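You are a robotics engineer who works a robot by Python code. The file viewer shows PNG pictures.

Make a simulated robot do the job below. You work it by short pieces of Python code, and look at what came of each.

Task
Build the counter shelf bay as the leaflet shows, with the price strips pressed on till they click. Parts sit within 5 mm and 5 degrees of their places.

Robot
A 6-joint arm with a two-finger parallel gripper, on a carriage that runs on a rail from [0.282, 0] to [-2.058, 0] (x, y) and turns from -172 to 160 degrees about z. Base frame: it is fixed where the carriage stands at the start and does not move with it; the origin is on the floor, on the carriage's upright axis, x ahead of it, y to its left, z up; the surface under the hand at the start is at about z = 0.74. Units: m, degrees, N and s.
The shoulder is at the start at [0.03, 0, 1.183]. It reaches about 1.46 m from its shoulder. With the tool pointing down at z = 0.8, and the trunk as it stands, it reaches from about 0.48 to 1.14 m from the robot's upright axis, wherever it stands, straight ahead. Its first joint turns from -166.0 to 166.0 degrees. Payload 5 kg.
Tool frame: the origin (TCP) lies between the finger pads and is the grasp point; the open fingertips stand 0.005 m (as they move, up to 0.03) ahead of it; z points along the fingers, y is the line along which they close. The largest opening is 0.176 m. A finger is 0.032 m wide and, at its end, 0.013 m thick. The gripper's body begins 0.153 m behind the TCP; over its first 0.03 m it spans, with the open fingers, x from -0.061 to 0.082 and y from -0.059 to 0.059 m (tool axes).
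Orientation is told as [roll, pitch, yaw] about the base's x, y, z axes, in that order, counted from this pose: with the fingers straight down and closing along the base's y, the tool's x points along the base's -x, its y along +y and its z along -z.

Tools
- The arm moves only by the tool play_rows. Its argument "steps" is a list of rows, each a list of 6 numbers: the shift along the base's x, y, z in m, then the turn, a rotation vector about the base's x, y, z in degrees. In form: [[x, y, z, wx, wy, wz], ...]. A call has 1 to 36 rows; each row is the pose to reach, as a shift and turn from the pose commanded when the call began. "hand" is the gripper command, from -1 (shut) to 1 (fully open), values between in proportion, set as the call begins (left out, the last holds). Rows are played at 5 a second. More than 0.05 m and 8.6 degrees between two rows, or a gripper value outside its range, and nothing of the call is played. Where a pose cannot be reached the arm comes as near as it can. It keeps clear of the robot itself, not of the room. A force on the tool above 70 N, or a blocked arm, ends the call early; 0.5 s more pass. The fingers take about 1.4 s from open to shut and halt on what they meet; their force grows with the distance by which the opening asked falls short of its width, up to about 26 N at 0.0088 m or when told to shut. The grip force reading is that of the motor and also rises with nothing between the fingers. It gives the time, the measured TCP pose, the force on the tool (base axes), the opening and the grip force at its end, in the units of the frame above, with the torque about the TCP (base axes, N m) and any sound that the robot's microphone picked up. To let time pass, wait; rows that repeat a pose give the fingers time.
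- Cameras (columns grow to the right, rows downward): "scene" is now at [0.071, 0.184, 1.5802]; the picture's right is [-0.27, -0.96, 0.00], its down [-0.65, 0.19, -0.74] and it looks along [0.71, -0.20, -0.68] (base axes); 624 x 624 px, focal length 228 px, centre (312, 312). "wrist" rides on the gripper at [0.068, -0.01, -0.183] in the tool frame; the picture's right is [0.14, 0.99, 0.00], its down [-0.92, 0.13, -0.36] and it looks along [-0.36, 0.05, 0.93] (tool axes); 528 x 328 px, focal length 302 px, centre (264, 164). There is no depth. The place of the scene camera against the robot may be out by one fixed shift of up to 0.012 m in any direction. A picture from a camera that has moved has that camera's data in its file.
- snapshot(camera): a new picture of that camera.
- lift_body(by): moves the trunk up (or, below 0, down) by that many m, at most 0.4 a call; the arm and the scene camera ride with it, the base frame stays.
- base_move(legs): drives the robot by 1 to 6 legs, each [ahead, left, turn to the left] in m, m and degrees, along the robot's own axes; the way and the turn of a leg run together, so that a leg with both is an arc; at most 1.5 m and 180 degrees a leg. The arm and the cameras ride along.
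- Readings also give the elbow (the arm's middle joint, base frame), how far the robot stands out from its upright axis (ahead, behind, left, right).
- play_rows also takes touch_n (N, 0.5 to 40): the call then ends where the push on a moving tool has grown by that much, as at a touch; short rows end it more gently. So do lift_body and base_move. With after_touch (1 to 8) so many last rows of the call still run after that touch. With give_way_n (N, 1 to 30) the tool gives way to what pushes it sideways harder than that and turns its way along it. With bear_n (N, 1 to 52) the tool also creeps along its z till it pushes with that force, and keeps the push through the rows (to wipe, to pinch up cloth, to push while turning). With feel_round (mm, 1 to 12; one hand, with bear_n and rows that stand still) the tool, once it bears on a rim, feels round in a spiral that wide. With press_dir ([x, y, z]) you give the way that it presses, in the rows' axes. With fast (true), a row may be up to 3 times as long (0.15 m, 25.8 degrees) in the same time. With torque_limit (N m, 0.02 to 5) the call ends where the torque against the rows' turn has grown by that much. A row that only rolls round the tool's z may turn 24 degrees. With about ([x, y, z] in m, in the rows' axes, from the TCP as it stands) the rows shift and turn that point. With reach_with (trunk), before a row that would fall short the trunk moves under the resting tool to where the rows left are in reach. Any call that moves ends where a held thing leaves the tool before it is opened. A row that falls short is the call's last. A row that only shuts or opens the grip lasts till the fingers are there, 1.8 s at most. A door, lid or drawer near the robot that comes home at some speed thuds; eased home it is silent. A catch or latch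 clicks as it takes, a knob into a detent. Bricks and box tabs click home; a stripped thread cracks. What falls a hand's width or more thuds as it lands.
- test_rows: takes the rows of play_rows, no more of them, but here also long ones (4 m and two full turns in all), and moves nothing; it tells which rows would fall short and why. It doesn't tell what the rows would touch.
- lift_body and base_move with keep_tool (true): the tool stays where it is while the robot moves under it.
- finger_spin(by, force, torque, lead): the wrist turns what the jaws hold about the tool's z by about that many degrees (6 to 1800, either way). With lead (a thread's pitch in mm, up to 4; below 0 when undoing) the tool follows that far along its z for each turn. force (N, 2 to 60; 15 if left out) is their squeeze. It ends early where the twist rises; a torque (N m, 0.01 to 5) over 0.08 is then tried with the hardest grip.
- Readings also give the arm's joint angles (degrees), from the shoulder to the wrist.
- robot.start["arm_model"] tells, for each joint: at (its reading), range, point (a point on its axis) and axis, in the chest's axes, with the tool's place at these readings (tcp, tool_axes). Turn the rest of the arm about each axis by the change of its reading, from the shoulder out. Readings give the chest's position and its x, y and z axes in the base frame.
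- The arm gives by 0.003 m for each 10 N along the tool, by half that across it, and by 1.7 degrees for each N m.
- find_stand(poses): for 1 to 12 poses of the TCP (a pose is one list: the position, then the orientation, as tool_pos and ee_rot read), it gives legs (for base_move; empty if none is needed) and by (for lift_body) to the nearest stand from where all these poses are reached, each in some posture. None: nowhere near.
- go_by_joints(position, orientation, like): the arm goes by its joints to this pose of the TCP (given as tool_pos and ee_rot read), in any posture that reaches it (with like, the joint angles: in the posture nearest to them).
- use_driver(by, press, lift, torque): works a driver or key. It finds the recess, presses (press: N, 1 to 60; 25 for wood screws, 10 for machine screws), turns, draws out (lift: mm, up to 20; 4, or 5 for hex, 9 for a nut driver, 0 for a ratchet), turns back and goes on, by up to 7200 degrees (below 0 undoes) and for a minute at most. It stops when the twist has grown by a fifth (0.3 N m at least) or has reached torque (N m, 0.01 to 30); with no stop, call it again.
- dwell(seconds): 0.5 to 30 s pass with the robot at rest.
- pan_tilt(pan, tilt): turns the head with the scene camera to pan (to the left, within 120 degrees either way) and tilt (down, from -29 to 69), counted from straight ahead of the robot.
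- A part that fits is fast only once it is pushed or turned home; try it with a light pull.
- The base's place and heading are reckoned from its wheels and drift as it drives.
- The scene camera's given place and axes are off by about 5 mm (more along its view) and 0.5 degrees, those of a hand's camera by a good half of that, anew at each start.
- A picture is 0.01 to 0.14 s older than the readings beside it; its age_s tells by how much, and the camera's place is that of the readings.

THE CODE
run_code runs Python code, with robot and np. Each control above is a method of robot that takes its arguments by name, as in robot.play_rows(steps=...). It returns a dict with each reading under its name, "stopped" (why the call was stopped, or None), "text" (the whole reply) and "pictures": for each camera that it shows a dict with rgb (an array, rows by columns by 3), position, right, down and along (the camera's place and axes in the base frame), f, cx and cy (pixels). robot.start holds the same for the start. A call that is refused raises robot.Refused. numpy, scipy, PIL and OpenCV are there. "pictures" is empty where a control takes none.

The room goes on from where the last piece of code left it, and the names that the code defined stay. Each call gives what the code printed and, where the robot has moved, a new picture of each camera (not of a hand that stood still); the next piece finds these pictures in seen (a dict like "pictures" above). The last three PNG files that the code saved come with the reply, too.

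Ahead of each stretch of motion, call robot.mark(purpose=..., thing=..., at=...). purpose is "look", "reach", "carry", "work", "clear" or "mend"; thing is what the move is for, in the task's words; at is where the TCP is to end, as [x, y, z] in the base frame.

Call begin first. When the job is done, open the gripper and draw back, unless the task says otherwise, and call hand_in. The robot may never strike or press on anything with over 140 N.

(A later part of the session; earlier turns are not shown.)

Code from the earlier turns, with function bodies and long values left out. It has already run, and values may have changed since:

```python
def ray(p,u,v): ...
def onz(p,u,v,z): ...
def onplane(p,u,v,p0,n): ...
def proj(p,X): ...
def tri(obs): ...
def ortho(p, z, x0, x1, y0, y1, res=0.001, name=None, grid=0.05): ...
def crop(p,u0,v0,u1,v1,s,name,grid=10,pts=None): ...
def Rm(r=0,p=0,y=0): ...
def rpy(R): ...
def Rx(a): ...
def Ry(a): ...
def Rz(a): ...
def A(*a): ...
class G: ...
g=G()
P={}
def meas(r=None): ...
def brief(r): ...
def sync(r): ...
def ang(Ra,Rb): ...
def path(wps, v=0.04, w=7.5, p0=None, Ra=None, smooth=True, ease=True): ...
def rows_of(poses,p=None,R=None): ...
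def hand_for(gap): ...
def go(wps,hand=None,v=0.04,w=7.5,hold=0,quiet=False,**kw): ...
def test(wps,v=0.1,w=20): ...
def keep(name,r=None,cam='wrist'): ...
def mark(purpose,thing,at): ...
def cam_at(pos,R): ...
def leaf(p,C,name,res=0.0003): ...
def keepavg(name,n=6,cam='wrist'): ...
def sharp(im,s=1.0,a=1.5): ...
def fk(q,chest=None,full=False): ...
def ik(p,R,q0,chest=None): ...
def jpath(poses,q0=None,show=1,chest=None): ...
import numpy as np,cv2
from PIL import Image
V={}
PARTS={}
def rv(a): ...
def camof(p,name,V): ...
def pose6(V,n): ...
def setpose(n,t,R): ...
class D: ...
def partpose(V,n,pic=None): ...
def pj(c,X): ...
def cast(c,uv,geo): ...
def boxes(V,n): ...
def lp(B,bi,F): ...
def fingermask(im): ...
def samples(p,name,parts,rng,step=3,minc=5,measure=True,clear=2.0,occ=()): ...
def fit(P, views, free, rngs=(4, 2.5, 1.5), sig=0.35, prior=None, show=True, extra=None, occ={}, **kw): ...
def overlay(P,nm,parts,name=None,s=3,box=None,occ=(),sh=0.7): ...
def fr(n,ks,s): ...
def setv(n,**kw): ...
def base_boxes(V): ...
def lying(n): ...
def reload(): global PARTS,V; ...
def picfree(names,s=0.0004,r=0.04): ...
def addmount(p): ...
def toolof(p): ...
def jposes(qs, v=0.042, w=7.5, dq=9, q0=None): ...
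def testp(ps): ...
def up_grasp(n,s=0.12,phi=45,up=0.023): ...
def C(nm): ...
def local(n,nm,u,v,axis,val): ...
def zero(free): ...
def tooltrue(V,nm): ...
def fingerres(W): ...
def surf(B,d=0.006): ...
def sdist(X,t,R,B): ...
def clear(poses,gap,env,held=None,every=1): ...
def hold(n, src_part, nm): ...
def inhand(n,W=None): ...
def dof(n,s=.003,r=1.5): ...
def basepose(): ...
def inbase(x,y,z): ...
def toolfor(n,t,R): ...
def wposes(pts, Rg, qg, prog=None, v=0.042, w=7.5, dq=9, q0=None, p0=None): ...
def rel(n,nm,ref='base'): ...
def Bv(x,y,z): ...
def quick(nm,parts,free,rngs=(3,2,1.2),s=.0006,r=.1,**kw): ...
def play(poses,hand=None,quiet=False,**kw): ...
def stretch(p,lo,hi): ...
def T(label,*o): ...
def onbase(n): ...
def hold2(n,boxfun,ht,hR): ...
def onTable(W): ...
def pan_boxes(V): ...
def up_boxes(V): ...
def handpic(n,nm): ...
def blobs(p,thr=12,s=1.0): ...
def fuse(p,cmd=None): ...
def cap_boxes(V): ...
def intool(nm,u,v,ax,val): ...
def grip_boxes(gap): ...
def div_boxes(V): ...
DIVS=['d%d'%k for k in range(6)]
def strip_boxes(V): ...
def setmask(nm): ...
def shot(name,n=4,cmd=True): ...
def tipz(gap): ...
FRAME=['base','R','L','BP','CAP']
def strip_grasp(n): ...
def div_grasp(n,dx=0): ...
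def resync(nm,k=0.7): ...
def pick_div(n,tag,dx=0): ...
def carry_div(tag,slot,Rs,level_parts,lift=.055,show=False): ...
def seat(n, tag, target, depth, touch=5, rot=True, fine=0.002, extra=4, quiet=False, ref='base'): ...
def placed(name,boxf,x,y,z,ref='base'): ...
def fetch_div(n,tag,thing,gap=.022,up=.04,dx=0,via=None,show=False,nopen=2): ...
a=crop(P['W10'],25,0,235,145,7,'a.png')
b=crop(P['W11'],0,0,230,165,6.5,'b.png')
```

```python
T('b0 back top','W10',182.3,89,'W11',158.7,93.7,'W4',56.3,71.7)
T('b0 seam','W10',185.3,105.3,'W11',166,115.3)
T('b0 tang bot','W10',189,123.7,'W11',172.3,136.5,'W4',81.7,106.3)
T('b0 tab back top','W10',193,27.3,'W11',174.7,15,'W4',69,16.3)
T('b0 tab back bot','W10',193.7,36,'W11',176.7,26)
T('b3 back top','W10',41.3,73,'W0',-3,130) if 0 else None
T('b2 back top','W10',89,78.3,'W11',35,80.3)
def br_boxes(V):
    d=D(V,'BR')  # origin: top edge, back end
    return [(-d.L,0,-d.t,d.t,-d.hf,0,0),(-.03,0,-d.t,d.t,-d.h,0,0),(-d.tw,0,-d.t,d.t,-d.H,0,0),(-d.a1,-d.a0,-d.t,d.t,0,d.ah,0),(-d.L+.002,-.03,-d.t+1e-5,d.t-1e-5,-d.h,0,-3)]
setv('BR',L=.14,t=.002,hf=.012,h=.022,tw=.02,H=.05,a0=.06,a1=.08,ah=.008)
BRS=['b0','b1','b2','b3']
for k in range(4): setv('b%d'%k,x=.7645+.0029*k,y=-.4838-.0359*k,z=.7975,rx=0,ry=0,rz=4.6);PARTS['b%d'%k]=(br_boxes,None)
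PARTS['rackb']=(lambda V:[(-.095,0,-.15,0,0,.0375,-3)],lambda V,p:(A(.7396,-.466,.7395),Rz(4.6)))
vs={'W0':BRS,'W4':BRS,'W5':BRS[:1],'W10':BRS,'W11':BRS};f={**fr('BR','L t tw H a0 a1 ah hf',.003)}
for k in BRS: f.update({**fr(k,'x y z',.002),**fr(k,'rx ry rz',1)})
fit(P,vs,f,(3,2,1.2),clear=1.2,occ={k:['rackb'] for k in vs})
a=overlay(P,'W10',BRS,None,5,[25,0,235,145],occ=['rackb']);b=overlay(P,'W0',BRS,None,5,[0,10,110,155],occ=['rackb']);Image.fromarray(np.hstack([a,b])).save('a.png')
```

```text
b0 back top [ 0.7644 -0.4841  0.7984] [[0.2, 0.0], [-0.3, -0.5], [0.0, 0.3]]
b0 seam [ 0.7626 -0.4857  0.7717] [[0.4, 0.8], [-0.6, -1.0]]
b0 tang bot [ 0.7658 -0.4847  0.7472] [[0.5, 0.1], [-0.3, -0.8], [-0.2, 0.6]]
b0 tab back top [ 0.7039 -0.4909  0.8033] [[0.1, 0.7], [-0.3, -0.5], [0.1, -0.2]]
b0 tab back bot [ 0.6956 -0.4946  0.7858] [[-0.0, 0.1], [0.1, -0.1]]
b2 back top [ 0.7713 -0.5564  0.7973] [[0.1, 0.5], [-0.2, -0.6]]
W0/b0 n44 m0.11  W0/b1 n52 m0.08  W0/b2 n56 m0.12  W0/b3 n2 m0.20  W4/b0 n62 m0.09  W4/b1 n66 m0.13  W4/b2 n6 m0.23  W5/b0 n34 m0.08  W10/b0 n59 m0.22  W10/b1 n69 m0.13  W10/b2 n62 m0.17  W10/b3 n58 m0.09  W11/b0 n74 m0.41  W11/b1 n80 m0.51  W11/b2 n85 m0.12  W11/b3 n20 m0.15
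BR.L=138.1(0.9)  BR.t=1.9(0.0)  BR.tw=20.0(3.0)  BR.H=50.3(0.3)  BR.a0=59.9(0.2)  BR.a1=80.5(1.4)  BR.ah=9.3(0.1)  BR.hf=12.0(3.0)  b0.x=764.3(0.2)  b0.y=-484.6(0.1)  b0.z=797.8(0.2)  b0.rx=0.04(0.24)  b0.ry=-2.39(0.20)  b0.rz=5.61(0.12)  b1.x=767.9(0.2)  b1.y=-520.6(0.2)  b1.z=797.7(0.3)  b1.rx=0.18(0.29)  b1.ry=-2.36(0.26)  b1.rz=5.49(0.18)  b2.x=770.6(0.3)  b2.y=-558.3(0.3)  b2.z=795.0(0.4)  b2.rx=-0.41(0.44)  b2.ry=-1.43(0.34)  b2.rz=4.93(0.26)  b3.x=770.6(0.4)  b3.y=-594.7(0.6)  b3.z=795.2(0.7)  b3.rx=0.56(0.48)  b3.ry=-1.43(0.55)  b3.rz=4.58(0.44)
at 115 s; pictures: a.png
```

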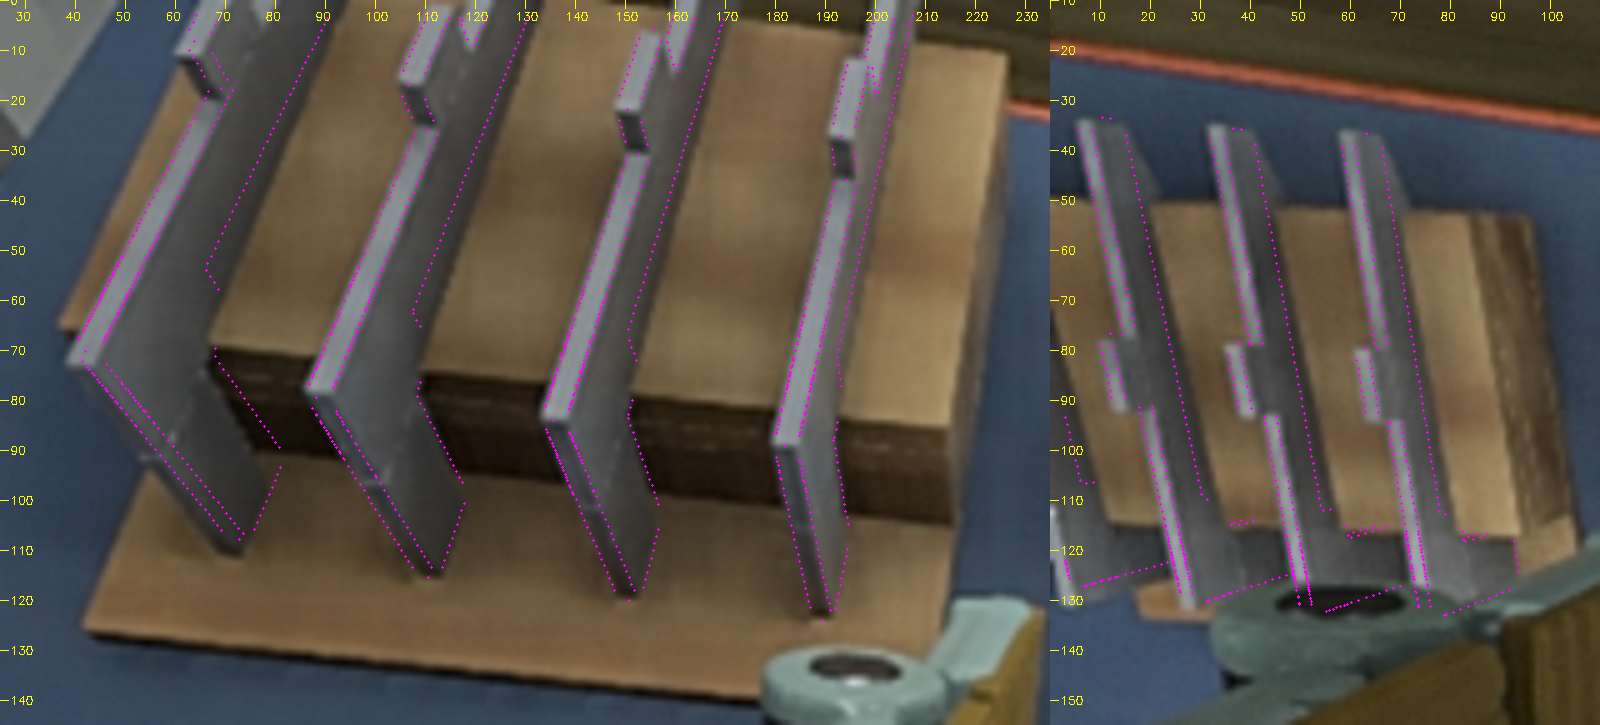

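```python
setv('BR',h=.026,hf=.014,L=.14,a0=.06,a1=.08,ah=.008,H=.05,t=.002)
def inrack(k):
    def f(W,pic):
        n='b%d'%k;R=Rz(W['BK.rz']);t=A(W['BK.x'],W['BK.y'],W['BK.z'])+R@A(W[n+'.x'],-k*W['BK.p']+W[n+'.y'],0)
        return t,R@Rz(W[n+'.rz'])@Ry(W['BK.ry']+W[n+'.ry'])@Rx(W[n+'.rx'])
    return f
setv('BK',x=.7643,y=-.4845,z=.7978,rz=5.4,ry=-2.3,p=.036)
for k in range(4): setv('b%d'%k,x=0,y=0,z=0,rx=0,ry=0,rz=0);PARTS['b%d'%k]=(br_boxes,inrack(k))
fB={**fr('BK','x y z p',.002),**fr('BK','ry rz',1),**fr('BR','L tw H a0 a1 ah',.001)}
fit(P,vs,fB,(2,1.2),clear=1.2,occ={k:['rackb'] for k in vs})
def br_grasp(n,s=.095):
    t,R=partpose(V,n);R=Rz(V['BK.rz']);pg=t+R@A(-s,0,0);pg[2]=.7795+.0285;return pg,R@Rm(0,0,0)
pg,Rg=br_grasp('b0');pre=pg+[0,0,.055]
resync('W33',1);p1=g.p.copy()
ps=[(p1,g.R)]*2+path([(p1+[0,0,0.035],g.R,.02),(p1+[-0.05,-0.04,0.06],g.R),(pre+[0.04,0.06,0.02],Rg),(pre,Rg,.03)],v=.047)
jpath(ps,show=4);clear(ps+[(pg,Rg)],.02,FRAME+BRS+['rackb']+DIVS[2:]);testp(ps)
mark('clear','divider',p1+[0,0,.035]);play(ps[:4],hand=hand_for(.02),quiet=True)
mark('reach','bracket',pg);play(ps[4:]);shot('W34')
overlay(P,'W34',BRS,'a.png',4,[60,20,400,260],occ=['rackb'])
```

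```text
W0/b0 n46 m0.13  W0/b1 n53 m0.09  W0/b2 n52 m0.08  W0/b3 n13 m0.08  W4/b0 n68 m0.26  W4/b1 n69 m0.33  W4/b2 n6 m0.14  W5/b0 n35 m0.21  W10/b0 n56 m0.14  W10/b1 n72 m0.23  W10/b2 n75 m0.16  W10/b3 n86 m0.14  W11/b0 n78 m0.49  W11/b1 n79 m0.43  W11/b2 n91 m0.46  W11/b3 n33 m0.48
BK.x=764.1(0.1)  BK.y=-484.9(0.1)  BK.z=797.3(0.1)  BK.p=36.1(0.0)  BK.ry=-2.64(0.09)  BK.rz=5.80(0.05)  BR.L=139.9(1.0)  BR.tw=20.0(1.0)  BR.H=50.0(0.2)  BR.a0=60.2(0.1)  BR.a1=80.1(0.3)  BR.ah=9.3(0.1)
0 [ 0.94  -0.009  0.814] [ 0.  0. -3.] [  1.  49. 113.   0.  18.   3.] d0  
4 [ 0.914 -0.029  0.862] [ 0.  0. -3.] [  2.  44. 116.   0.  20.   1.] d3  
8 [ 0.825 -0.186  0.877] [ 0.  0. -0.] [ 17.  40. 124.   0.  16. -17.] d5  
12 [ 0.747 -0.354  0.881] [0. 0. 4.] [ 34.  40. 124.   0.  16. -38.] d5  
16 [ 0.677 -0.484  0.867] [0. 0. 6.] [ 47.  42. 120.   0.  18. -53.] d2  
17 [ 0.67  -0.494  0.863] [0. 0. 6.] [ 48.  43. 119.   0.  18. -54.] d1  
0 g:8 D1 | 1 g:8 D1 | 2 g:8 D1 | 3 g:10 D1 | 4 g:23 D1 | 5 g:46 D1 | 6 g:41 D0 | 7 g:54 D0 | 8 g:66 S0 | 9 g:71 S0 | 10 g:82 S0 | 11 g:105 S0 | 12 g:115 rackb | 13 g:84 b0 | 14 g:57 b0 | 15 g:42 b0 | 16 g:34 b0 | 17 g:32 b0 | 18 g:2 rackb
18 every row is in reach
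time 119.4 | tool_pos [0.669, -0.4949, 0.8643] | ee_rot [0.4, -0.1, 5.9] | force [-0.9, 0.3, 0.3] | torque [-0.04, -0.06, 0.02] | f_gap 0.0201 | f_force 0.1 | joint angles [48.5, 42.7, 0.0, 119.2, 0.9, 18.4, -55.3]
   >> joints allow a turn about the tool's z of: [220.0, -120.0]
W34 measured minus commanded: mm [-0.   0.2  0.2] deg [ 0.41 -0.03  0.1 ]
at 119 s; pictures: scene, wrist, a.png
```

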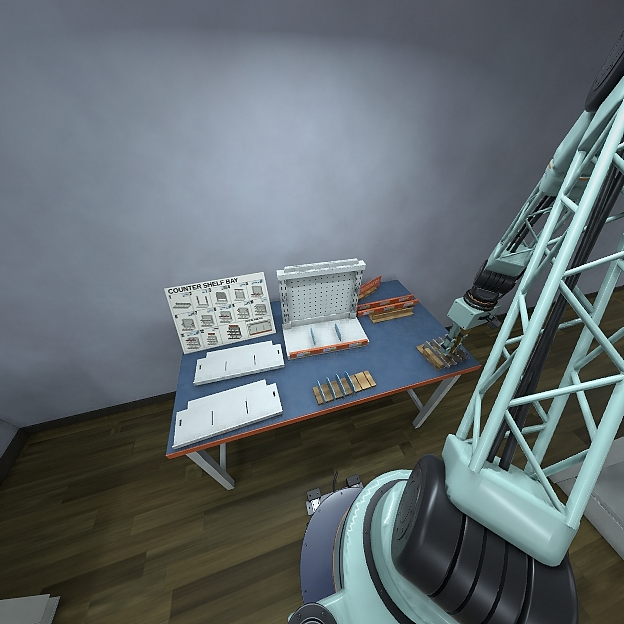

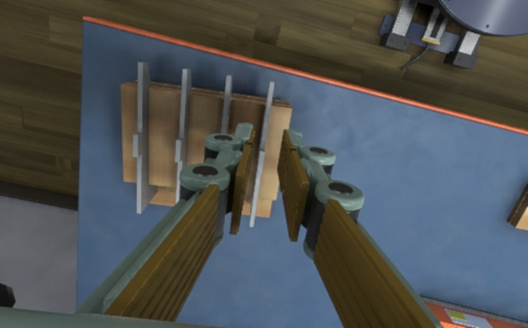

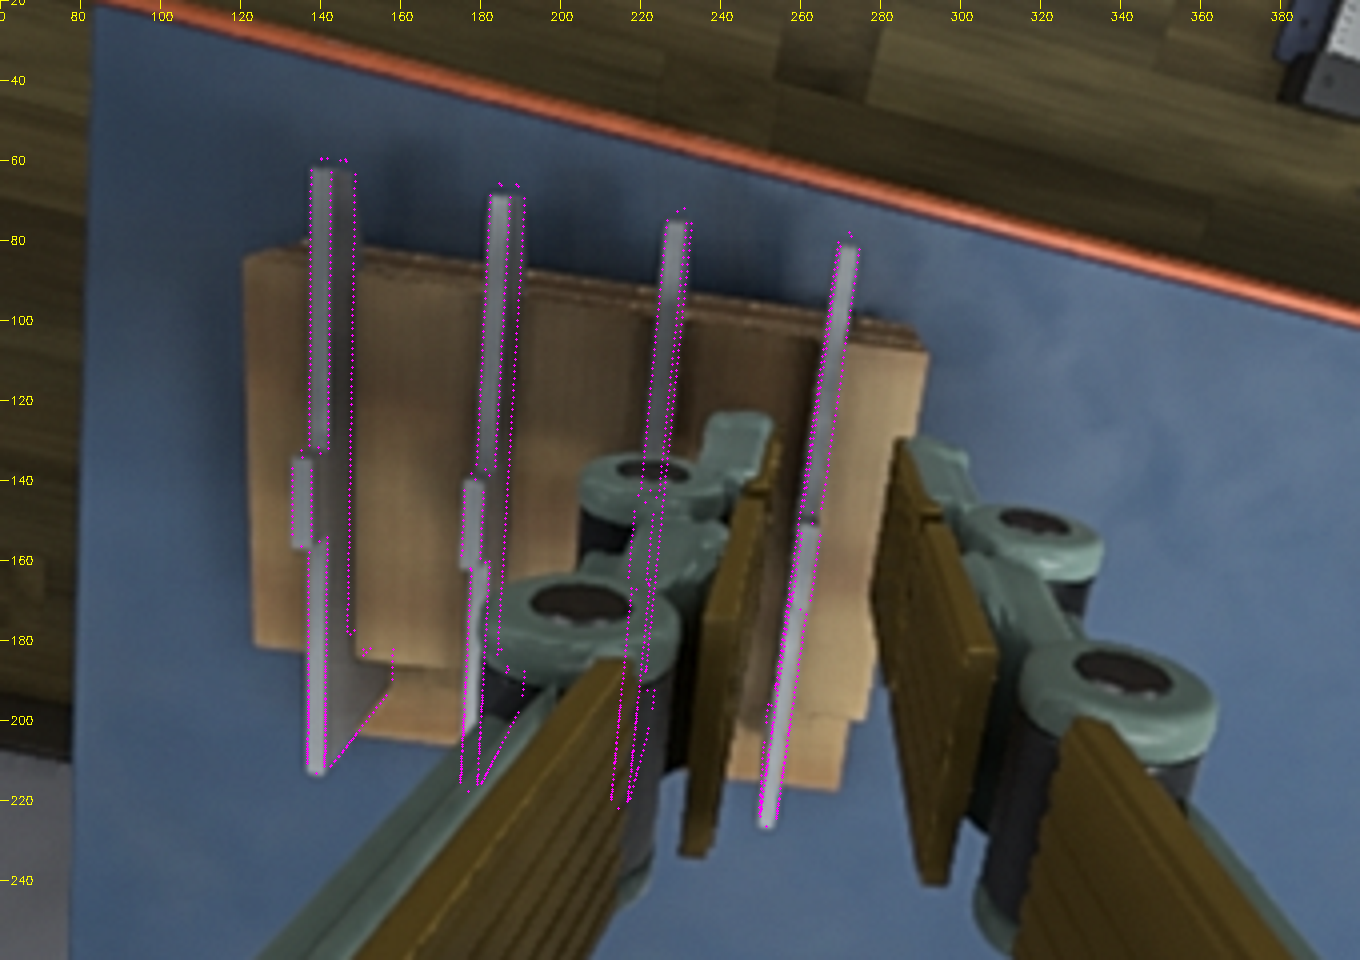

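```python
vs={'W0':BRS+['uA','uB','base'],'W4':BRS+['uA','uB'],'W5':BRS[:1]+['uB'],'W10':BRS+['uB'],'W11':BRS,'W34':BRS}
V['BR.L']=.138
fB={**fr('BK','x y z p',.002),**fr('BK','ry rz',1),**fr('BR','L tw H a0 a1 ah t',.001),**picfree(['W11','W34','W10','W4'],.0006,.08)}
for k in BRS: fB.update({k+'.x':.0005,k+'.y':.0002,k+'.rx':.5})
fit(P,vs,fB,(2,1.5,1.2),clear=1.2,occ={k:['rackb'] for k in vs},show=2,prior=zero(fB))
a=overlay(P,'W11',BRS,None,5,[0,0,200,150],occ=['rackb']);b=overlay(P,'W34',BRS,None,5,[120,50,280,240],occ=['rackb'])[:750];Image.fromarray(np.hstack([a,b])).save('a.png')
for u,v in [(73.5,52),(70,50.5),(66,37),(63,36.5)]: print(local('b0','W0',u,v,1,.002))
print(local('b2','W11',56.5,103,1,.002),local('b2','W11',83,109,1,.002),local('b2','W11',76.5,126.5,1,.002),local('b2','W11',68,80,1,.002))
```

```text
W0/b0 n41 m0.13  W0/b1 n51 m0.09  W0/b2 n55 m0.08  W0/b3 n11 m0.16  W0/uA n105 m0.10  W0/uB n114 m0.11  W0/base n407 m0.12  W4/b0 n67 m0.04  W4/b1 n68 m0.10  W4/b2 n6 m0.08  W4/uA n362 m0.09  W4/uB n209 m0.09  W5/b0 n36 m0.11  W5/uB n646 m0.12  W10/b0 n56 m0.10  W10/b1 n73 m0.09  W10/b2 n76 m0.09  W10/b3 n81 m0.10  W10/uB n386 m0.10  W11/b0 n77 m0.07  W11/b1 n86 m0.09  W11/b2 n89 m0.11  W11/b3 n35 m0.13  W34/b0 n28 m0.08  W34/b1 n11 m0.14  W34/b2 n42 m0.11  W34/b3 n98 m0.07
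BK.x=764.1(0.3)  BK.y=-484.6(0.2)  BK.z=797.7(0.2)  BK.p=36.1(0.1)  BK.ry=-2.63(0.09)  BK.rz=5.74(0.06)  BR.L=137.8(0.6)  BR.tw=20.0(1.0)  BR.H=50.3(0.2)  BR.a0=60.0(0.1)  BR.a1=79.8(0.2)  BR.ah=9.1(0.1)  BR.t=1.8(0.0)  W11.dx=-0.4(0.3)  W11.dy=-0.6(0.2)  W11.dz=0.2(0.3)  W11.drx=0.00(0.06)  W11.dry=-0.00(0.06)  W11.drz=-0.04(0.05)  W34.dx=-0.2(0.4)  W34.dy=0.4(0.3)  W34.dz=0.3(0.3)  W34.drx=0.02(0.07)  W34.dry=0.01(0.06)  W34.drz=0.01(0.05)  W10.dx=0.1(0.2)  W10.dy=0.7(0.2)  W10.dz=0.8(0.2)  W10.drx=0.02(0.05)  W10.dry=-0.01(0.05)  W10.drz=-0.05(0.01)  W4.dx=-0.5(0.2)  W4.dy=-0.2(0.2)  W4.dz=0.7(0.1)  W4.drx=0.10(0.04)  W4.dry=0.02(0.04)  W4.drz=-0.04(0.01)  b0.x=-0.0(0.3)  b0.y=-0.0(0.2)  b0.rx=0.06(0.16)  b1.x=-0.0(0.3)  b1.y=-0.0(0.1)  b1.rx=0.05(0.21)  b2.x=0.0(0.3)  b2.y=0.0(0.1)  b2.rx=0.03(0.23)  b3.x=0.0(0.3)  b3.y=0.0(0.2)  b3.rx=-0.07(0.26)
[-0.1184  0.002  -0.0242]
[-0.1202  0.002  -0.0162]
[-0.1381  0.002  -0.0117]
[-0.1382  0.002  -0.005 ]
[ 0.      0.002  -0.0211] [-0.0158  0.002  -0.0491] [-0.0003  0.002  -0.0497] [-0.0203  0.002  -0.022 ]
at 119 s; pictures: a.png
```

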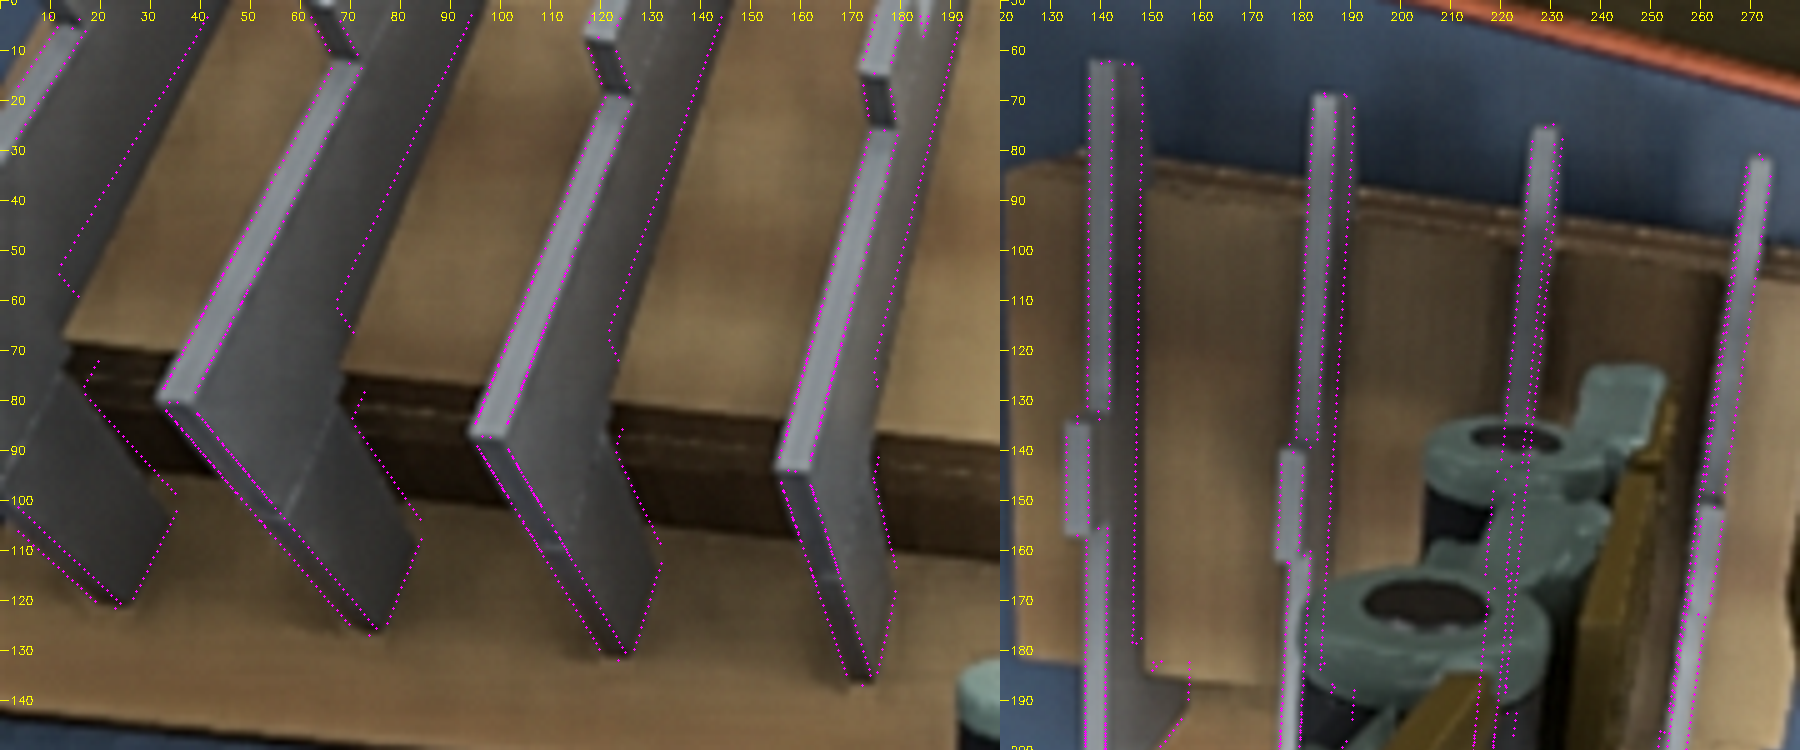

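```python
setv('BR',h=.022,hf=.012,L=.138,a0=.06,a1=.08,ah=.009,H=.05,t=.002,tw=.02)
for k in BRS: V[k+'.rx']=0
def br_grasp(n,s=.095):
    t,R=partpose(V,n);pg=t+R@A(-s,0,.0148);return pg,R@Rm(0,0,0)
def grip_br(n,tag):
    pg,Rg=br_grasp(n)
    go([(pg,None)],hand=-1);shot(tag)
    rest=[b for b in BRS if b>n]
    if rest: quick(tag,rest,{},rngs=(2,1.2),occ={tag:['rackb']})
    t,R=partpose(V,n);tt,TR=tooltrue(V,tag);ht=TR.T@(t-tt);ht[1]=0
    pit=np.degrees(np.arctan2((TR.T@R)[2,0],-(TR.T@R)[0,0]))
    hold2('hK',br_boxes,ht,Rm(0,0,0).T@Ry(pit));print('in hand',ht*1e3,pit)
pg,Rg=br_grasp('b0');print(pg)
resync('W34');go([(pg+[0,0,.012],Rg),(pg,Rg,.012)],v=.028,quiet=True)
grip_br('b0','W35')
def carry_br(tag,y,ztop,show=False):
    tb,Rb=basepose();goal=toolfor('hK',inbase(-.0135,y,ztop+.028+.004),Rb)
    p1=g.p+[0,0,.045];back=goal[0]+Bv(-60,0,8)
    mid=A(0.74,-0.38,max(goal[0][2]-.01,.93)) if y<0 else A(0.78,-0.2,goal[0][2]+.015)
    wps=[(p1,g.R,.025),(p1*.8+mid*.2+[0,0,.03],g.R),(mid,goal[1]),(back,goal[1]),(goal[0]+Bv(-12,0,1),goal[1],.028),(goal[0],goal[1],.012)]
    ps=path(wps,v=.046)
    if show: jpath(ps,show=4);clear(ps,.004,FRAME+['rackb']+DIVS[2:],('b0',inhand('hK')));testp(ps);return
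    mark('carry','bracket',goal[0]-[0,0,.032]);play(ps+[ps[-1]]);shot(tag)
carry_br('W36',-.165,.150,show=True)
overlay(P,'W35',['hK']+BRS[1:],'a.png',4,[60,20,400,290],occ=['rackb'])
```

```text
[ 0.669  -0.4942  0.8081]
time 121.4 | tool_pos [0.6685, -0.4944, 0.8093] | ee_rot [0.0, -2.4, 5.8] | force [1.1, 0.3, 0.1] | torque [-0.02, 0.0, 0.01] | f_gap 0.004 | f_force 21.5 | joint angles [49.4, 47.3, 0.0, 120.3, 10.4, 11.3, -65.3]
   >> mean force: [0.39, -0.02, 0.08]
   >> joints allow a turn about the tool's z of: [240.0, -110.0]
W35 measured minus commanded: mm [-0.2 -0.1 -0. ] deg [ 0.03  0.23 -0.03]
W35/b1 n24 m0.42  W35/b2 n60 m0.15  W35/b3 n115 m0.15
W35.dx=-0.5(0.3)  W35.dy=0.2(0.3)  W35.dz=0.1(0.3)  W35.drx=0.01(0.08)  W35.dry=-0.00(0.07)  W35.drz=-0.05(0.04)
in hand [-95.7457   0.      14.4835] -0.2258258603769078
0 [ 0.669 -0.494  0.821] [ 0. -3.  6.] [ 49.  46. 121.  10.  12. -65.] d1  
4 [ 0.715 -0.42   0.916] [ 0. -1.  1.] [ 41.  37. 122.   2.  20. -44.] d11  
8 [ 0.817 -0.282  0.94 ] [ 0.  0. -3.] [ 26.  36. 120.  -0.  24. -22.] d4  
12 [ 0.914 -0.232  0.937] [ 0.  0. -3.] [ 19.  40. 110.  -0.  30. -15.] d2  
13 [ 0.919 -0.233  0.937] [ 0.  0. -3.] [ 19.  40. 110.  -0.  31. -15.] d1  
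0 g:15 rackb h:5 rackb | 1 g:38 rackb h:9 rackb | 2 g:71 rackb h:42 rackb | 3 g:98 rackb h:74 rackb | 4 g:115 rackb h:102 rackb | 5 g:139 rackb h:136 rackb | 6 g:162 rackb h:139 S0 | 7 g:144 S0 h:116 S0 | 8 g:129 CAP h:90 R | 9 g:104 CAP h:54 R | 10 g:79 CAP h:28 R | 11 g:53 CAP h:7 R | 12 g:35 CAP h:5 R | 13 g:30 CAP h:1 R
14 every row is in reach
at 121 s; pictures: scene, wrist, a.png
```

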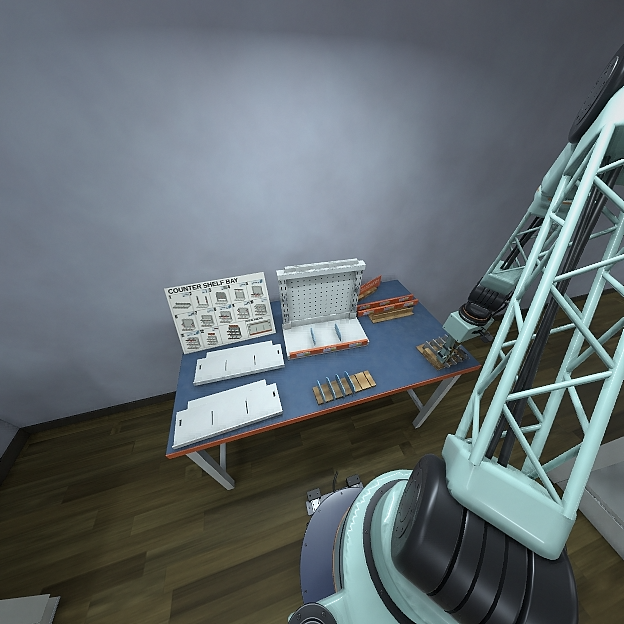

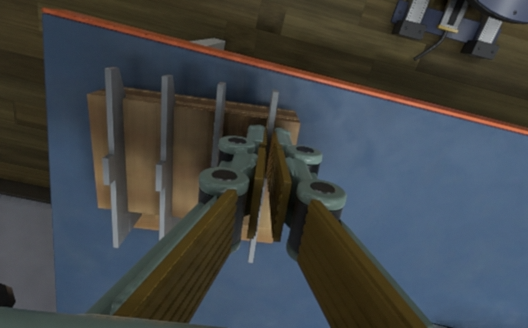

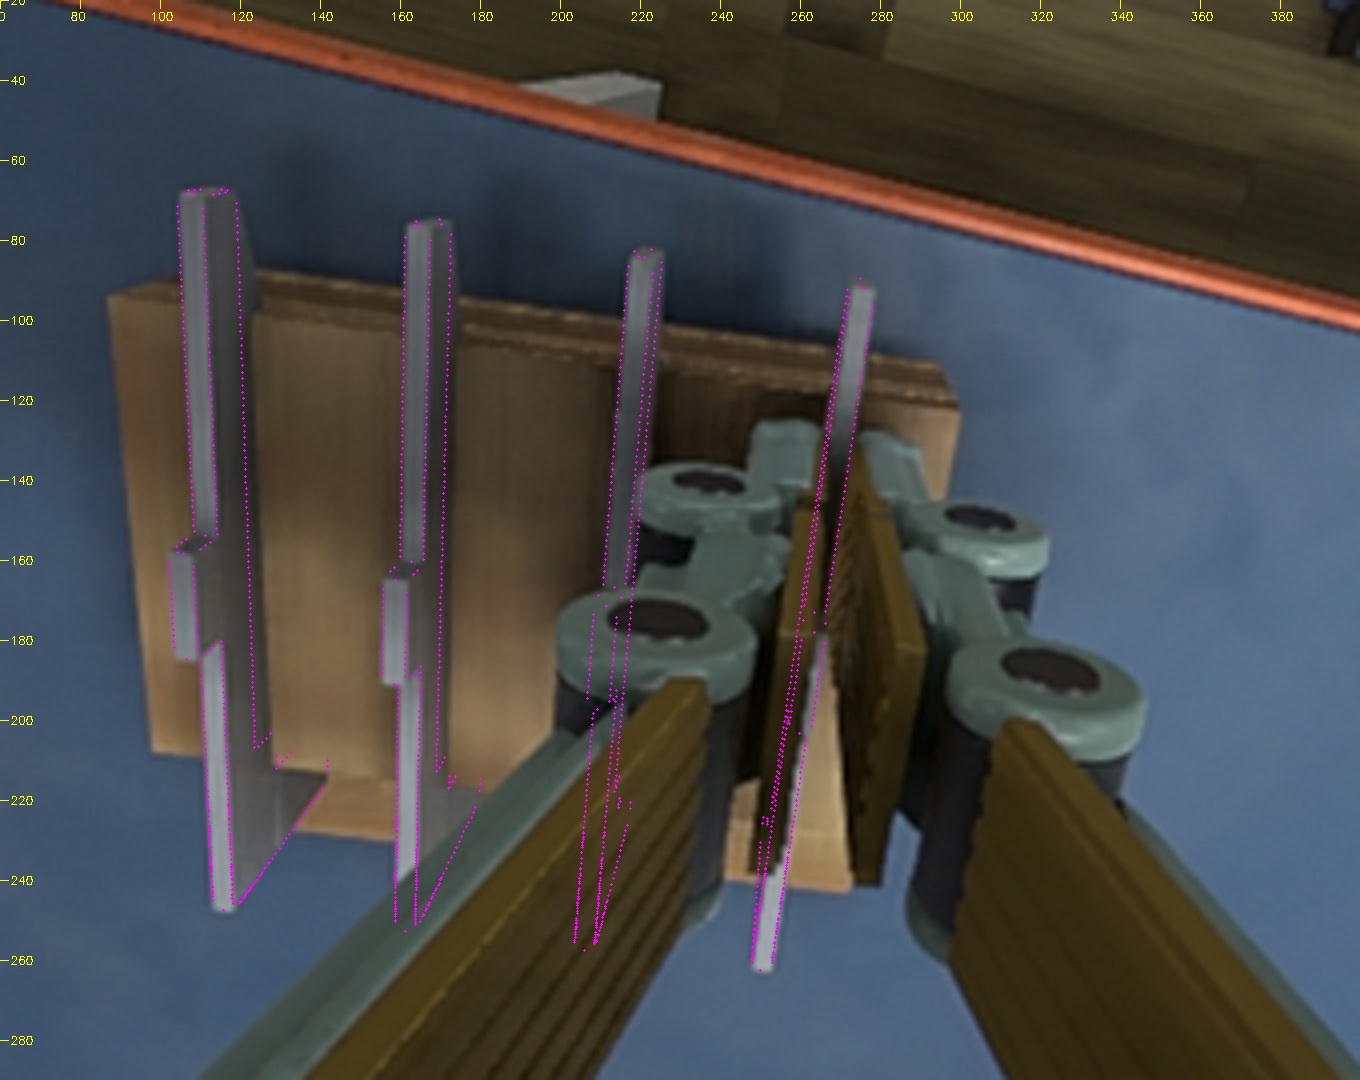

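```python
def carry_br(tag,y,ztop,show=False):
    tb,Rb=basepose();goal=toolfor('hK',inbase(-.015,y,ztop+.028+.006),Rb)
    p1=g.p+[0,0,.045];back=goal[0]+Bv(-60,0,6)
    mid=A(0.74,-0.38,max(goal[0][2]-.03,.93)) if y<0 else A(0.77,-0.2,goal[0][2]+.005)
    wps=[(p1,g.R,.025),(p1*.8+mid*.2+[0,0,.03],g.R),(mid,goal[1]),(back,goal[1]),(goal[0]+Bv(-14,0,1),goal[1],.026),(goal[0],goal[1],.012)]
    ps=path(wps,v=.046)
    if show: jpath(ps,show=4);clear(ps,.004,FRAME+['rackb']+DIVS[2:],('b0',inhand('hK')));testp(ps);return
    mark('carry','bracket',goal[0]+Bv(2.7,0,-34));play(ps+[ps[-1]]);shot(tag)
carry_br('W36',-.165,.150)
quick('W36',['hK','base','R','D0'],{'hK.x':.0005,'hK.y':.0003,'hK.rz':.2},rngs=(2,1.2),occ={'W36':['BP','S0']});rel('hK','W36')
overlay(P,'W36',['hK','base','R','D0'],'a.png',4,[130,40,480,328],occ=['BP'])
```

```text
time 124.9 | tool_pos [0.9164, -0.2333, 0.9398] | ee_rot [-0.1, 0.1, -3.3] | force [0.2, 0.0, -0.8] | torque [-0.03, 0.0, 0.02] | f_gap 0.004 | f_force 21.3 | joint angles [18.6, 39.6, 0.0, 109.9, -0.2, 30.6, -15.2]
   >> joints allow a turn about the tool's z of: [180.0, -150.0]
W36 measured minus commanded: mm [ 0.1 -0.2  0.1] deg [-0.08 -0.16  0.05]
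W36/hK n27 m0.09  W36/base n181 m0.23  W36/R n104 m0.16  W36/D0 n51 m0.22
hK.x=0.1(0.2)  hK.y=0.3(0.1)  hK.rz=0.04(0.10)  W36.dx=-0.1(0.3)  W36.dy=0.1(0.2)  W36.dz=0.5(0.2)  W36.drx=-0.01(0.02)  W36.dry=0.08(0.05)  W36.drz=-0.02(0.04)
hK in base mm [ -15.1 -164.7  184.7] deg [-0.09 -0.08  0.08]
at 125 s; pictures: scene, wrist, a.png
```

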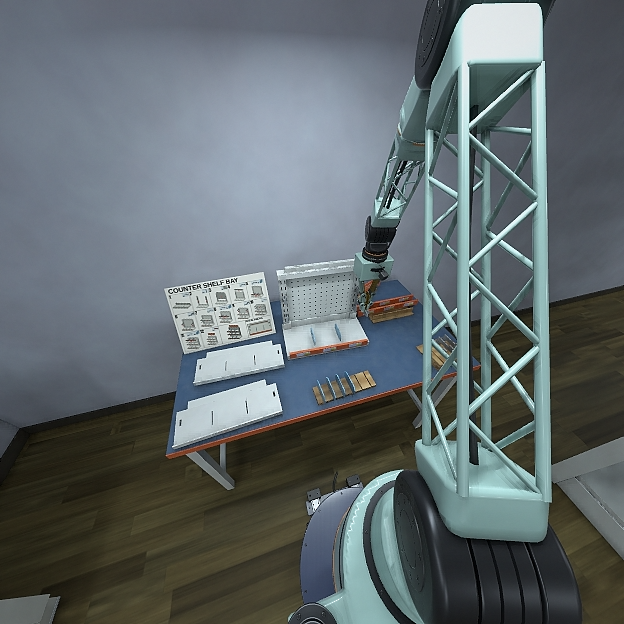

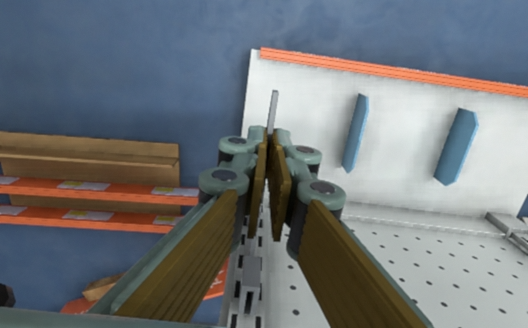

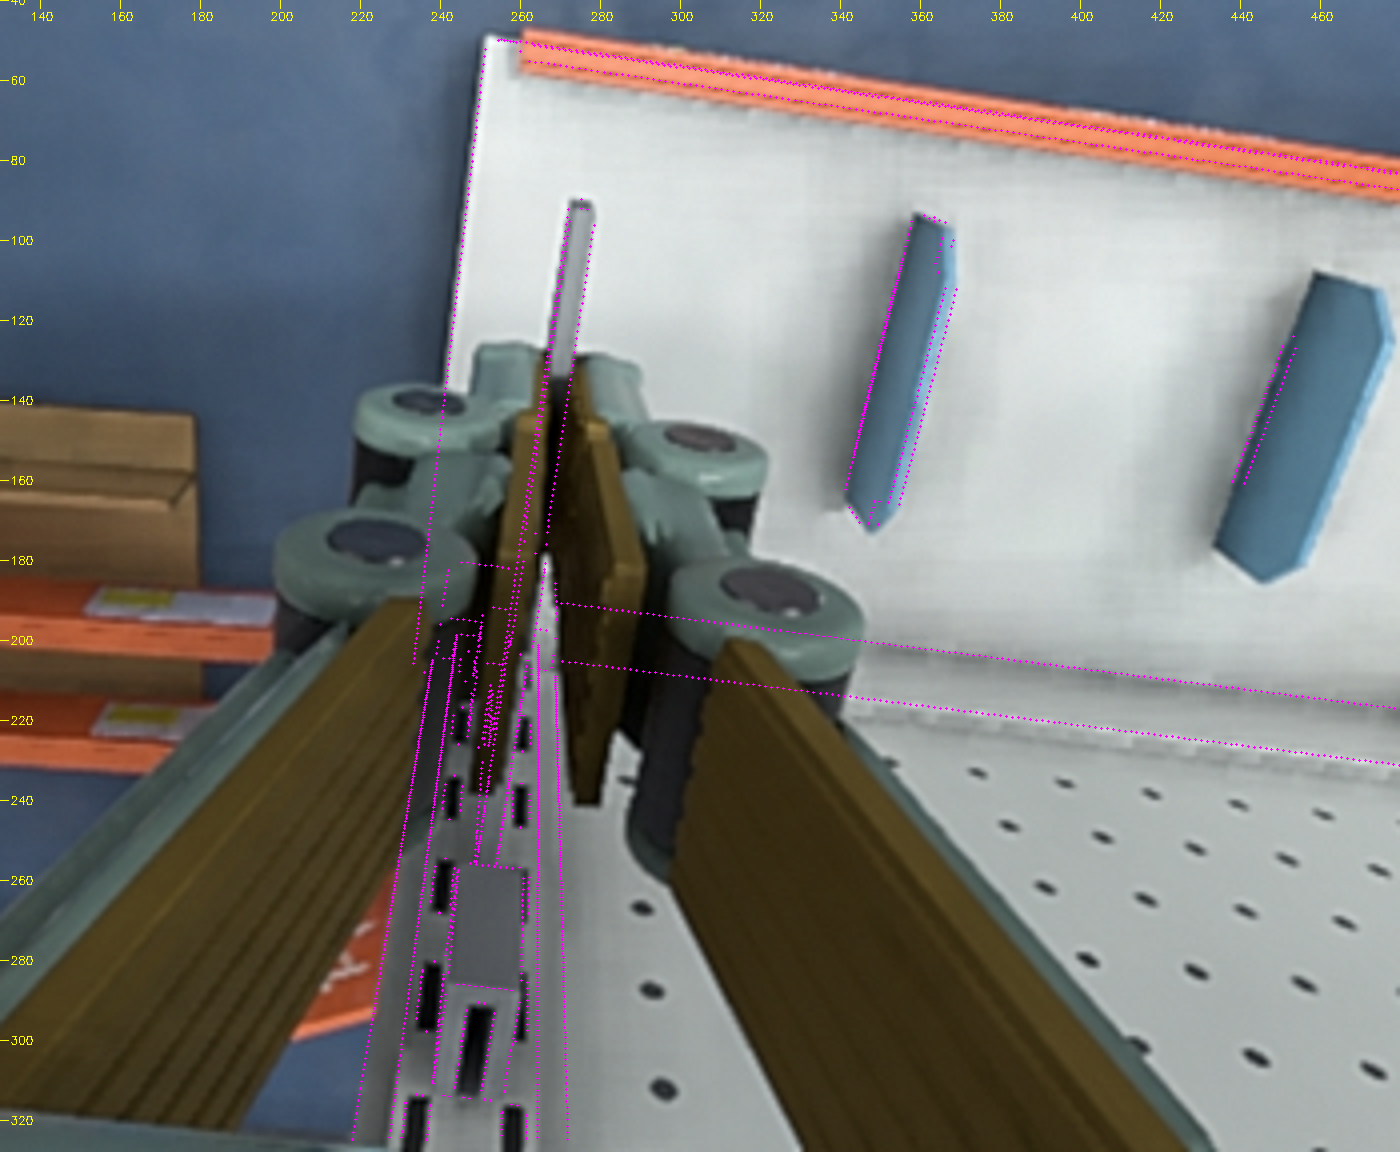

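```python
def seat_br(tag,y,ztop,touch=3):
    a,b=rel('hK',tag);p0=g.p.copy();dz=a[2]*1e3-ztop*1e3
    sh=Bv(-12.35-a[0]*1e3,(y-a[1])*1e3,0)
    r=go([(p0+sh+Bv(0,0,-2),None,.002),(p0+sh+Bv(0,0,-12),None,.002),(p0+sh+Bv(0,0,-dz+3),None,.004),(p0+sh+Bv(0,0,-dz-4),None,.002)],touch_n=touch)
    print('went down %.1f of %.1f'%((p0[2]-meas()[0][2])*1e3,dz))
V['hK.y']=.00015
seat_br('W36',-.165,.150)
shot('W37',cmd=False)
quick('W37',['hK','base','R','D0'],{'hK.x':.0005,'hK.y':.0003,'hK.ry':.5},rngs=(2.5,1.2),s=.001,occ={'W37':['BP','S0']});rel('hK','W37')
```

```text
hK in base mm [ -15.1 -164.8  184.7] deg [-0.09 -0.08  0.08]
time 128.6 | tool_pos [0.9193, -0.2335, 0.9043] | ee_rot [-0.1, 0.2, -3.3] | force [0.6, -0.7, 0.2] | torque [-0.04, -0.03, 0.02] | f_gap 0.004 | f_force 22.2 | joint angles [18.6, 42.3, 0.0, 110.0, -0.2, 27.9, -15.1]
   >> joints allow a turn about the tool's z of: [180.0, -150.0]
   >> stopped in row 16: the force on the tool changed by as much as was asked; the commanded pose now lies on the row's line, as far along as the tool got
went down 34.7 of 34.7
W37 measured minus commanded: mm [ 0.1  0.1 -0.6] deg [-0.05 -0.01  0.07]
W37/hK n20 m0.20  W37/base n175 m0.20  W37/R n125 m0.16  W37/D0 n59 m0.16
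hK.x=0.2(0.2)  hK.y=0.3(0.1)  hK.ry=-0.03(0.39)  W37.dx=-0.4(0.3)  W37.dy=-0.1(0.2)  W37.dz=1.2(0.2)  W37.drx=0.01(0.04)  W37.dry=0.00(0.06)  W37.drz=-0.03(0.03)
hK in base mm [ -12.4 -164.8  149.9] deg [-0.04 -0.04  0.08]
at 129 s; pictures: scene, wrist
```

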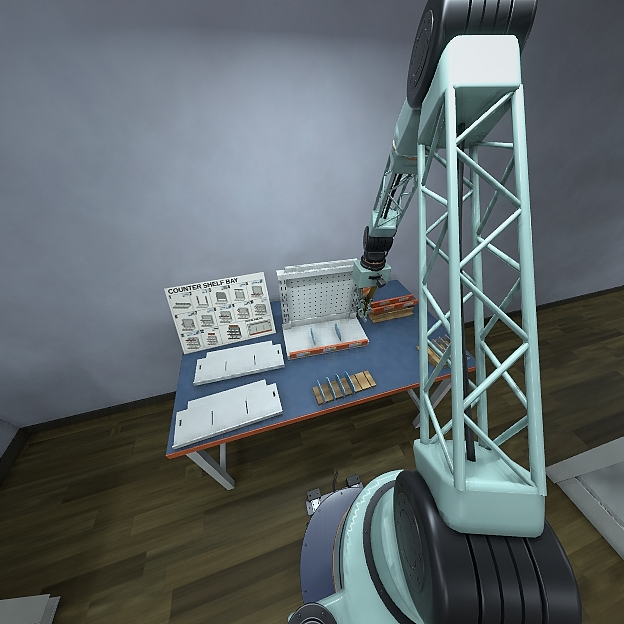

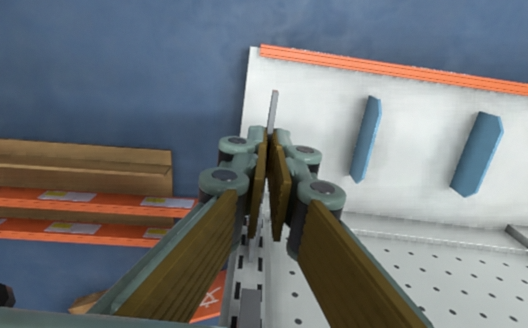

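```python
placed('K0',br_boxes,-.0123,-.165,.150)
def fetch_br(n,tag,thing='bracket',show=False,up=.028,away=(-0.07,-0.03)):
    pg,Rg=br_grasp(n);p1=g.p.copy();pre=pg+[0,0,.045]
    wps=[(p1+[-0.004,0,up],g.R,.018),(p1+[away[0],away[1],up+.008],g.R),(pre+[0.03,0.06,0.035],Rg),(pre,Rg,.03),(pg+[0,0,.012],Rg,.025),(pg,Rg,.012)]
    ps=[(p1,g.R)]*2+path(wps,v=.047)
    if show: jpath(ps,show=4);clear(ps,.02,FRAME+[b for b in BRS if b>=n]+['rackb']);return
    mark('clear',thing,p1+[0,0,up]);play(ps[:4],hand=hand_for(.02),quiet=True)
    mark('reach','bracket',pg);play(ps[4:],quiet=True)
    grip_br(n,tag)
resync('W37',1)
fetch_br('b1','W38',show=True)
fetch_br('b1','W38')
carry_br('W39',.165,.150,show=True)
```

```text
0 [ 0.92  -0.233  0.905] [ 0.  0. -3.] [ 19.  42. 110.  -0.  28. -15.] d0  
4 [ 0.878 -0.25   0.937] [ 0.  0. -3.] [ 21.  38. 114.  -0.  28. -18.] d4  
8 [ 0.765 -0.382  0.91 ] [ 0. -1.  2.] [ 36.  38. 120.   3.  20. -40.] d7  
12 [ 0.685 -0.506  0.867] [ 0. -3.  6.] [ 49.  43. 118.   7.  18. -62.] d2  
16 [ 0.673 -0.53   0.808] [ 0. -3.  6.] [ 51.  48. 117.   9.  14. -66.] d0  
0 g:8 K0 | 1 g:8 K0 | 2 g:8 K0 | 3 g:9 K0 | 4 g:18 K0 | 5 g:32 K0 | 6 g:71 K0 | 7 g:110 K0 | 8 g:120 rackb | 9 g:97 rackb | 10 g:74 b1 | 11 g:51 b1 | 12 g:35 b1 | 13 g:23 b1 | 14 g:8 b1 | 15 g:6 rackb | 16 g:1 rackb
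time 133.7 | tool_pos [0.672, -0.5298, 0.8083] | ee_rot [0.1, -2.4, 5.7] | force [0.5, 0.5, -0.9] | torque [0.0, 0.03, 0.0] | f_gap 0.0038 | f_force 22.2 | joint angles [51.1, 48.2, 0.0, 116.4, 8.4, 14.2, -65.0]
   >> mean force: [0.0, -0.21, -0.17]
   >> joints allow a turn about the tool's z of: [240.0, -110.0]
W38 measured minus commanded: mm [-0.   0.2 -0.1] deg [ 0.07  0.22 -0.02]
W38/b2 n22 m0.30  W38/b3 n69 m0.16
W38.dx=-0.7(0.4)  W38.dy=-0.1(0.3)  W38.dz=-0.3(0.5)  W38.drx=-0.01(0.09)  W38.dry=0.07(0.08)  W38.drz=-0.03(0.06)
in hand [-96.0218   0.      13.8759] -0.28580719251183945
0 [ 0.673 -0.53   0.822] [ 0. -3.  6.] [ 51.  47. 117.   9.  15. -65.] d1  
4 [ 0.703 -0.428  0.907] [ 0. -2.  5.] [ 43.  38. 123.   6.  18. -53.] d6  
8 [ 0.753 -0.258  0.934] [ 0. -0. -1.] [ 26.  33. 129.   1.  17. -26.] d7  
12 [ 0.81  -0.088  0.944] [ 0.  0. -3.] [  9.  33. 128.  -0.  20.  -5.] d4  
16 [0.87  0.082 0.944] [ 0.  0. -3.] [ -7.  35. 121.   0.  24.  11.] d4  
20 [0.936 0.097 0.938] [ 0.  0. -3.] [ -8.  39. 112.   0.  30.  11.] d1  
0 g:15 rackb h:6 rackb | 1 g:40 rackb h:11 rackb | 2 g:65 rackb h:38 rackb | 3 g:91 rackb h:67 rackb | 4 g:104 rackb h:91 rackb | 5 g:127 rackb h:124 rackb | 6 g:158 rackb h:118 K0 | 7 g:132 K0 h:77 K0 | 8 g:109 K0 h:38 K0 | 9 g:99 K0 h:17 K0 | 10 g:95 K0 h:48 K0 | 11 g:109 K0 h:70 D0 | 12 g:131 D0 h:75 D0 | 13 g:126 D1 h:80 D1 | 14 g:117 D1 h:69 D1 | 15 g:110 CAP h:79 L | 16 g:98 CAP h:47 L | 17 g:78 CAP h:27 L | 18 g:53 CAP h:8 L | 19 g:37 CAP h:7 L | 20 g:32 CAP h:3 L
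21 every row is in reach
at 134 s; pictures: scene, wrist
```

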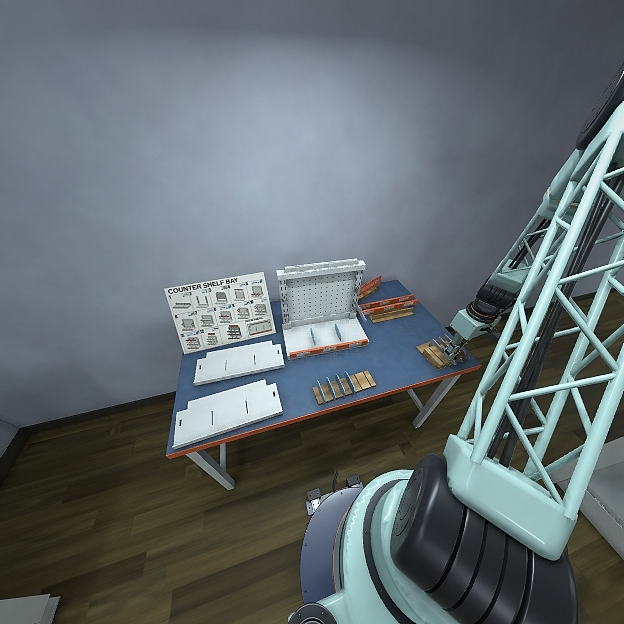

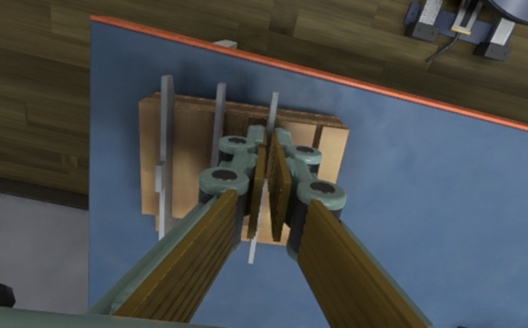

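```python
quick('W38',['hK'],{'hK.x':.0006,'hK.y':.0004,'hK.rz':.3},rngs=(1.5,1.2),occ={'W38':[]})
def carry_br(tag,y,ztop,show=False):
    tb,Rb=basepose();goal=toolfor('hK',inbase(-.015,y,ztop+.028+.006),Rb)
    p1=g.p+[0,0,.045];back=goal[0]+Bv(-60,0,6)
    mid=A(0.74,-0.38,max(goal[0][2]-.03,.93)) if y<0 else A(0.75,-0.19,goal[0][2]+.005)
    wps=[(p1,g.R,.025),(p1*.8+mid*.2+[0,0,.03],g.R),(mid,goal[1]),(back,goal[1]),(goal[0]+Bv(-14,0,1),goal[1],.026),(goal[0],goal[1],.012)]
    ps=path(wps,v=.046)
    if show: jpath(ps,show=4);clear(ps,.004,FRAME+['rackb']+DIVS[2:],('b0',inhand('hK')));testp(ps);return
    mark('carry','bracket',goal[0]+Bv(2.7,0,-34));play(ps+[ps[-1]]);shot(tag)
carry_br('W39',.165,.150)
quick('W39',['hK','base','L','D1'],{'hK.x':.0003,'hK.y':.0001},rngs=(2,1.2),occ={'W39':['BP','S0']});rel('hK','W39')
overlay(P,'W39',['hK','base','L','D1'],'a.png',4,[60,40,400,328],occ=['BP','S0'])
```

```text
W38/hK n29 m0.09
hK.x=-0.1(0.2)  hK.y=0.0(0.1)  hK.rz=0.05(0.06)  W38.dx=0.0(0.6)  W38.dy=0.0(0.6)  W38.dz=0.0(0.6)  W38.drx=-0.00(0.10)  W38.dry=-0.00(0.10)  W38.drz=-0.00(0.10)
time 138.4 | tool_pos [0.9358, 0.0963, 0.9393] | ee_rot [-0.1, 0.4, -3.4] | force [-0.3, 0.1, 0.3] | torque [-0.03, 0.03, 0.0] | f_gap 0.0038 | f_force 22.0 | joint angles [-7.9, 39.0, 0.0, 111.6, 0.0, 29.7, 11.3]
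   >> joints allow a turn about the tool's z of: [160.0, -180.0]
W39 measured minus commanded: mm [-0.1 -0.1  0.2] deg [-0.09  0.08 -0.03]
W39/hK n23 m0.10  W39/base n161 m0.46  W39/L n147 m0.14  W39/D1 n55 m0.14
hK.x=-0.0(0.2)  hK.y=0.1(0.1)  W39.dx=-0.0(0.4)  W39.dy=0.7(0.2)  W39.dz=-0.5(0.2)  W39.drx=0.07(0.03)  W39.dry=-0.05(0.06)  W39.drz=-0.04(0.04)
hK in base mm [-14.9 165.8 183.8] deg [-0.02  0.03 -0.07]
at 138 s; pictures: scene, wrist, a.png
```

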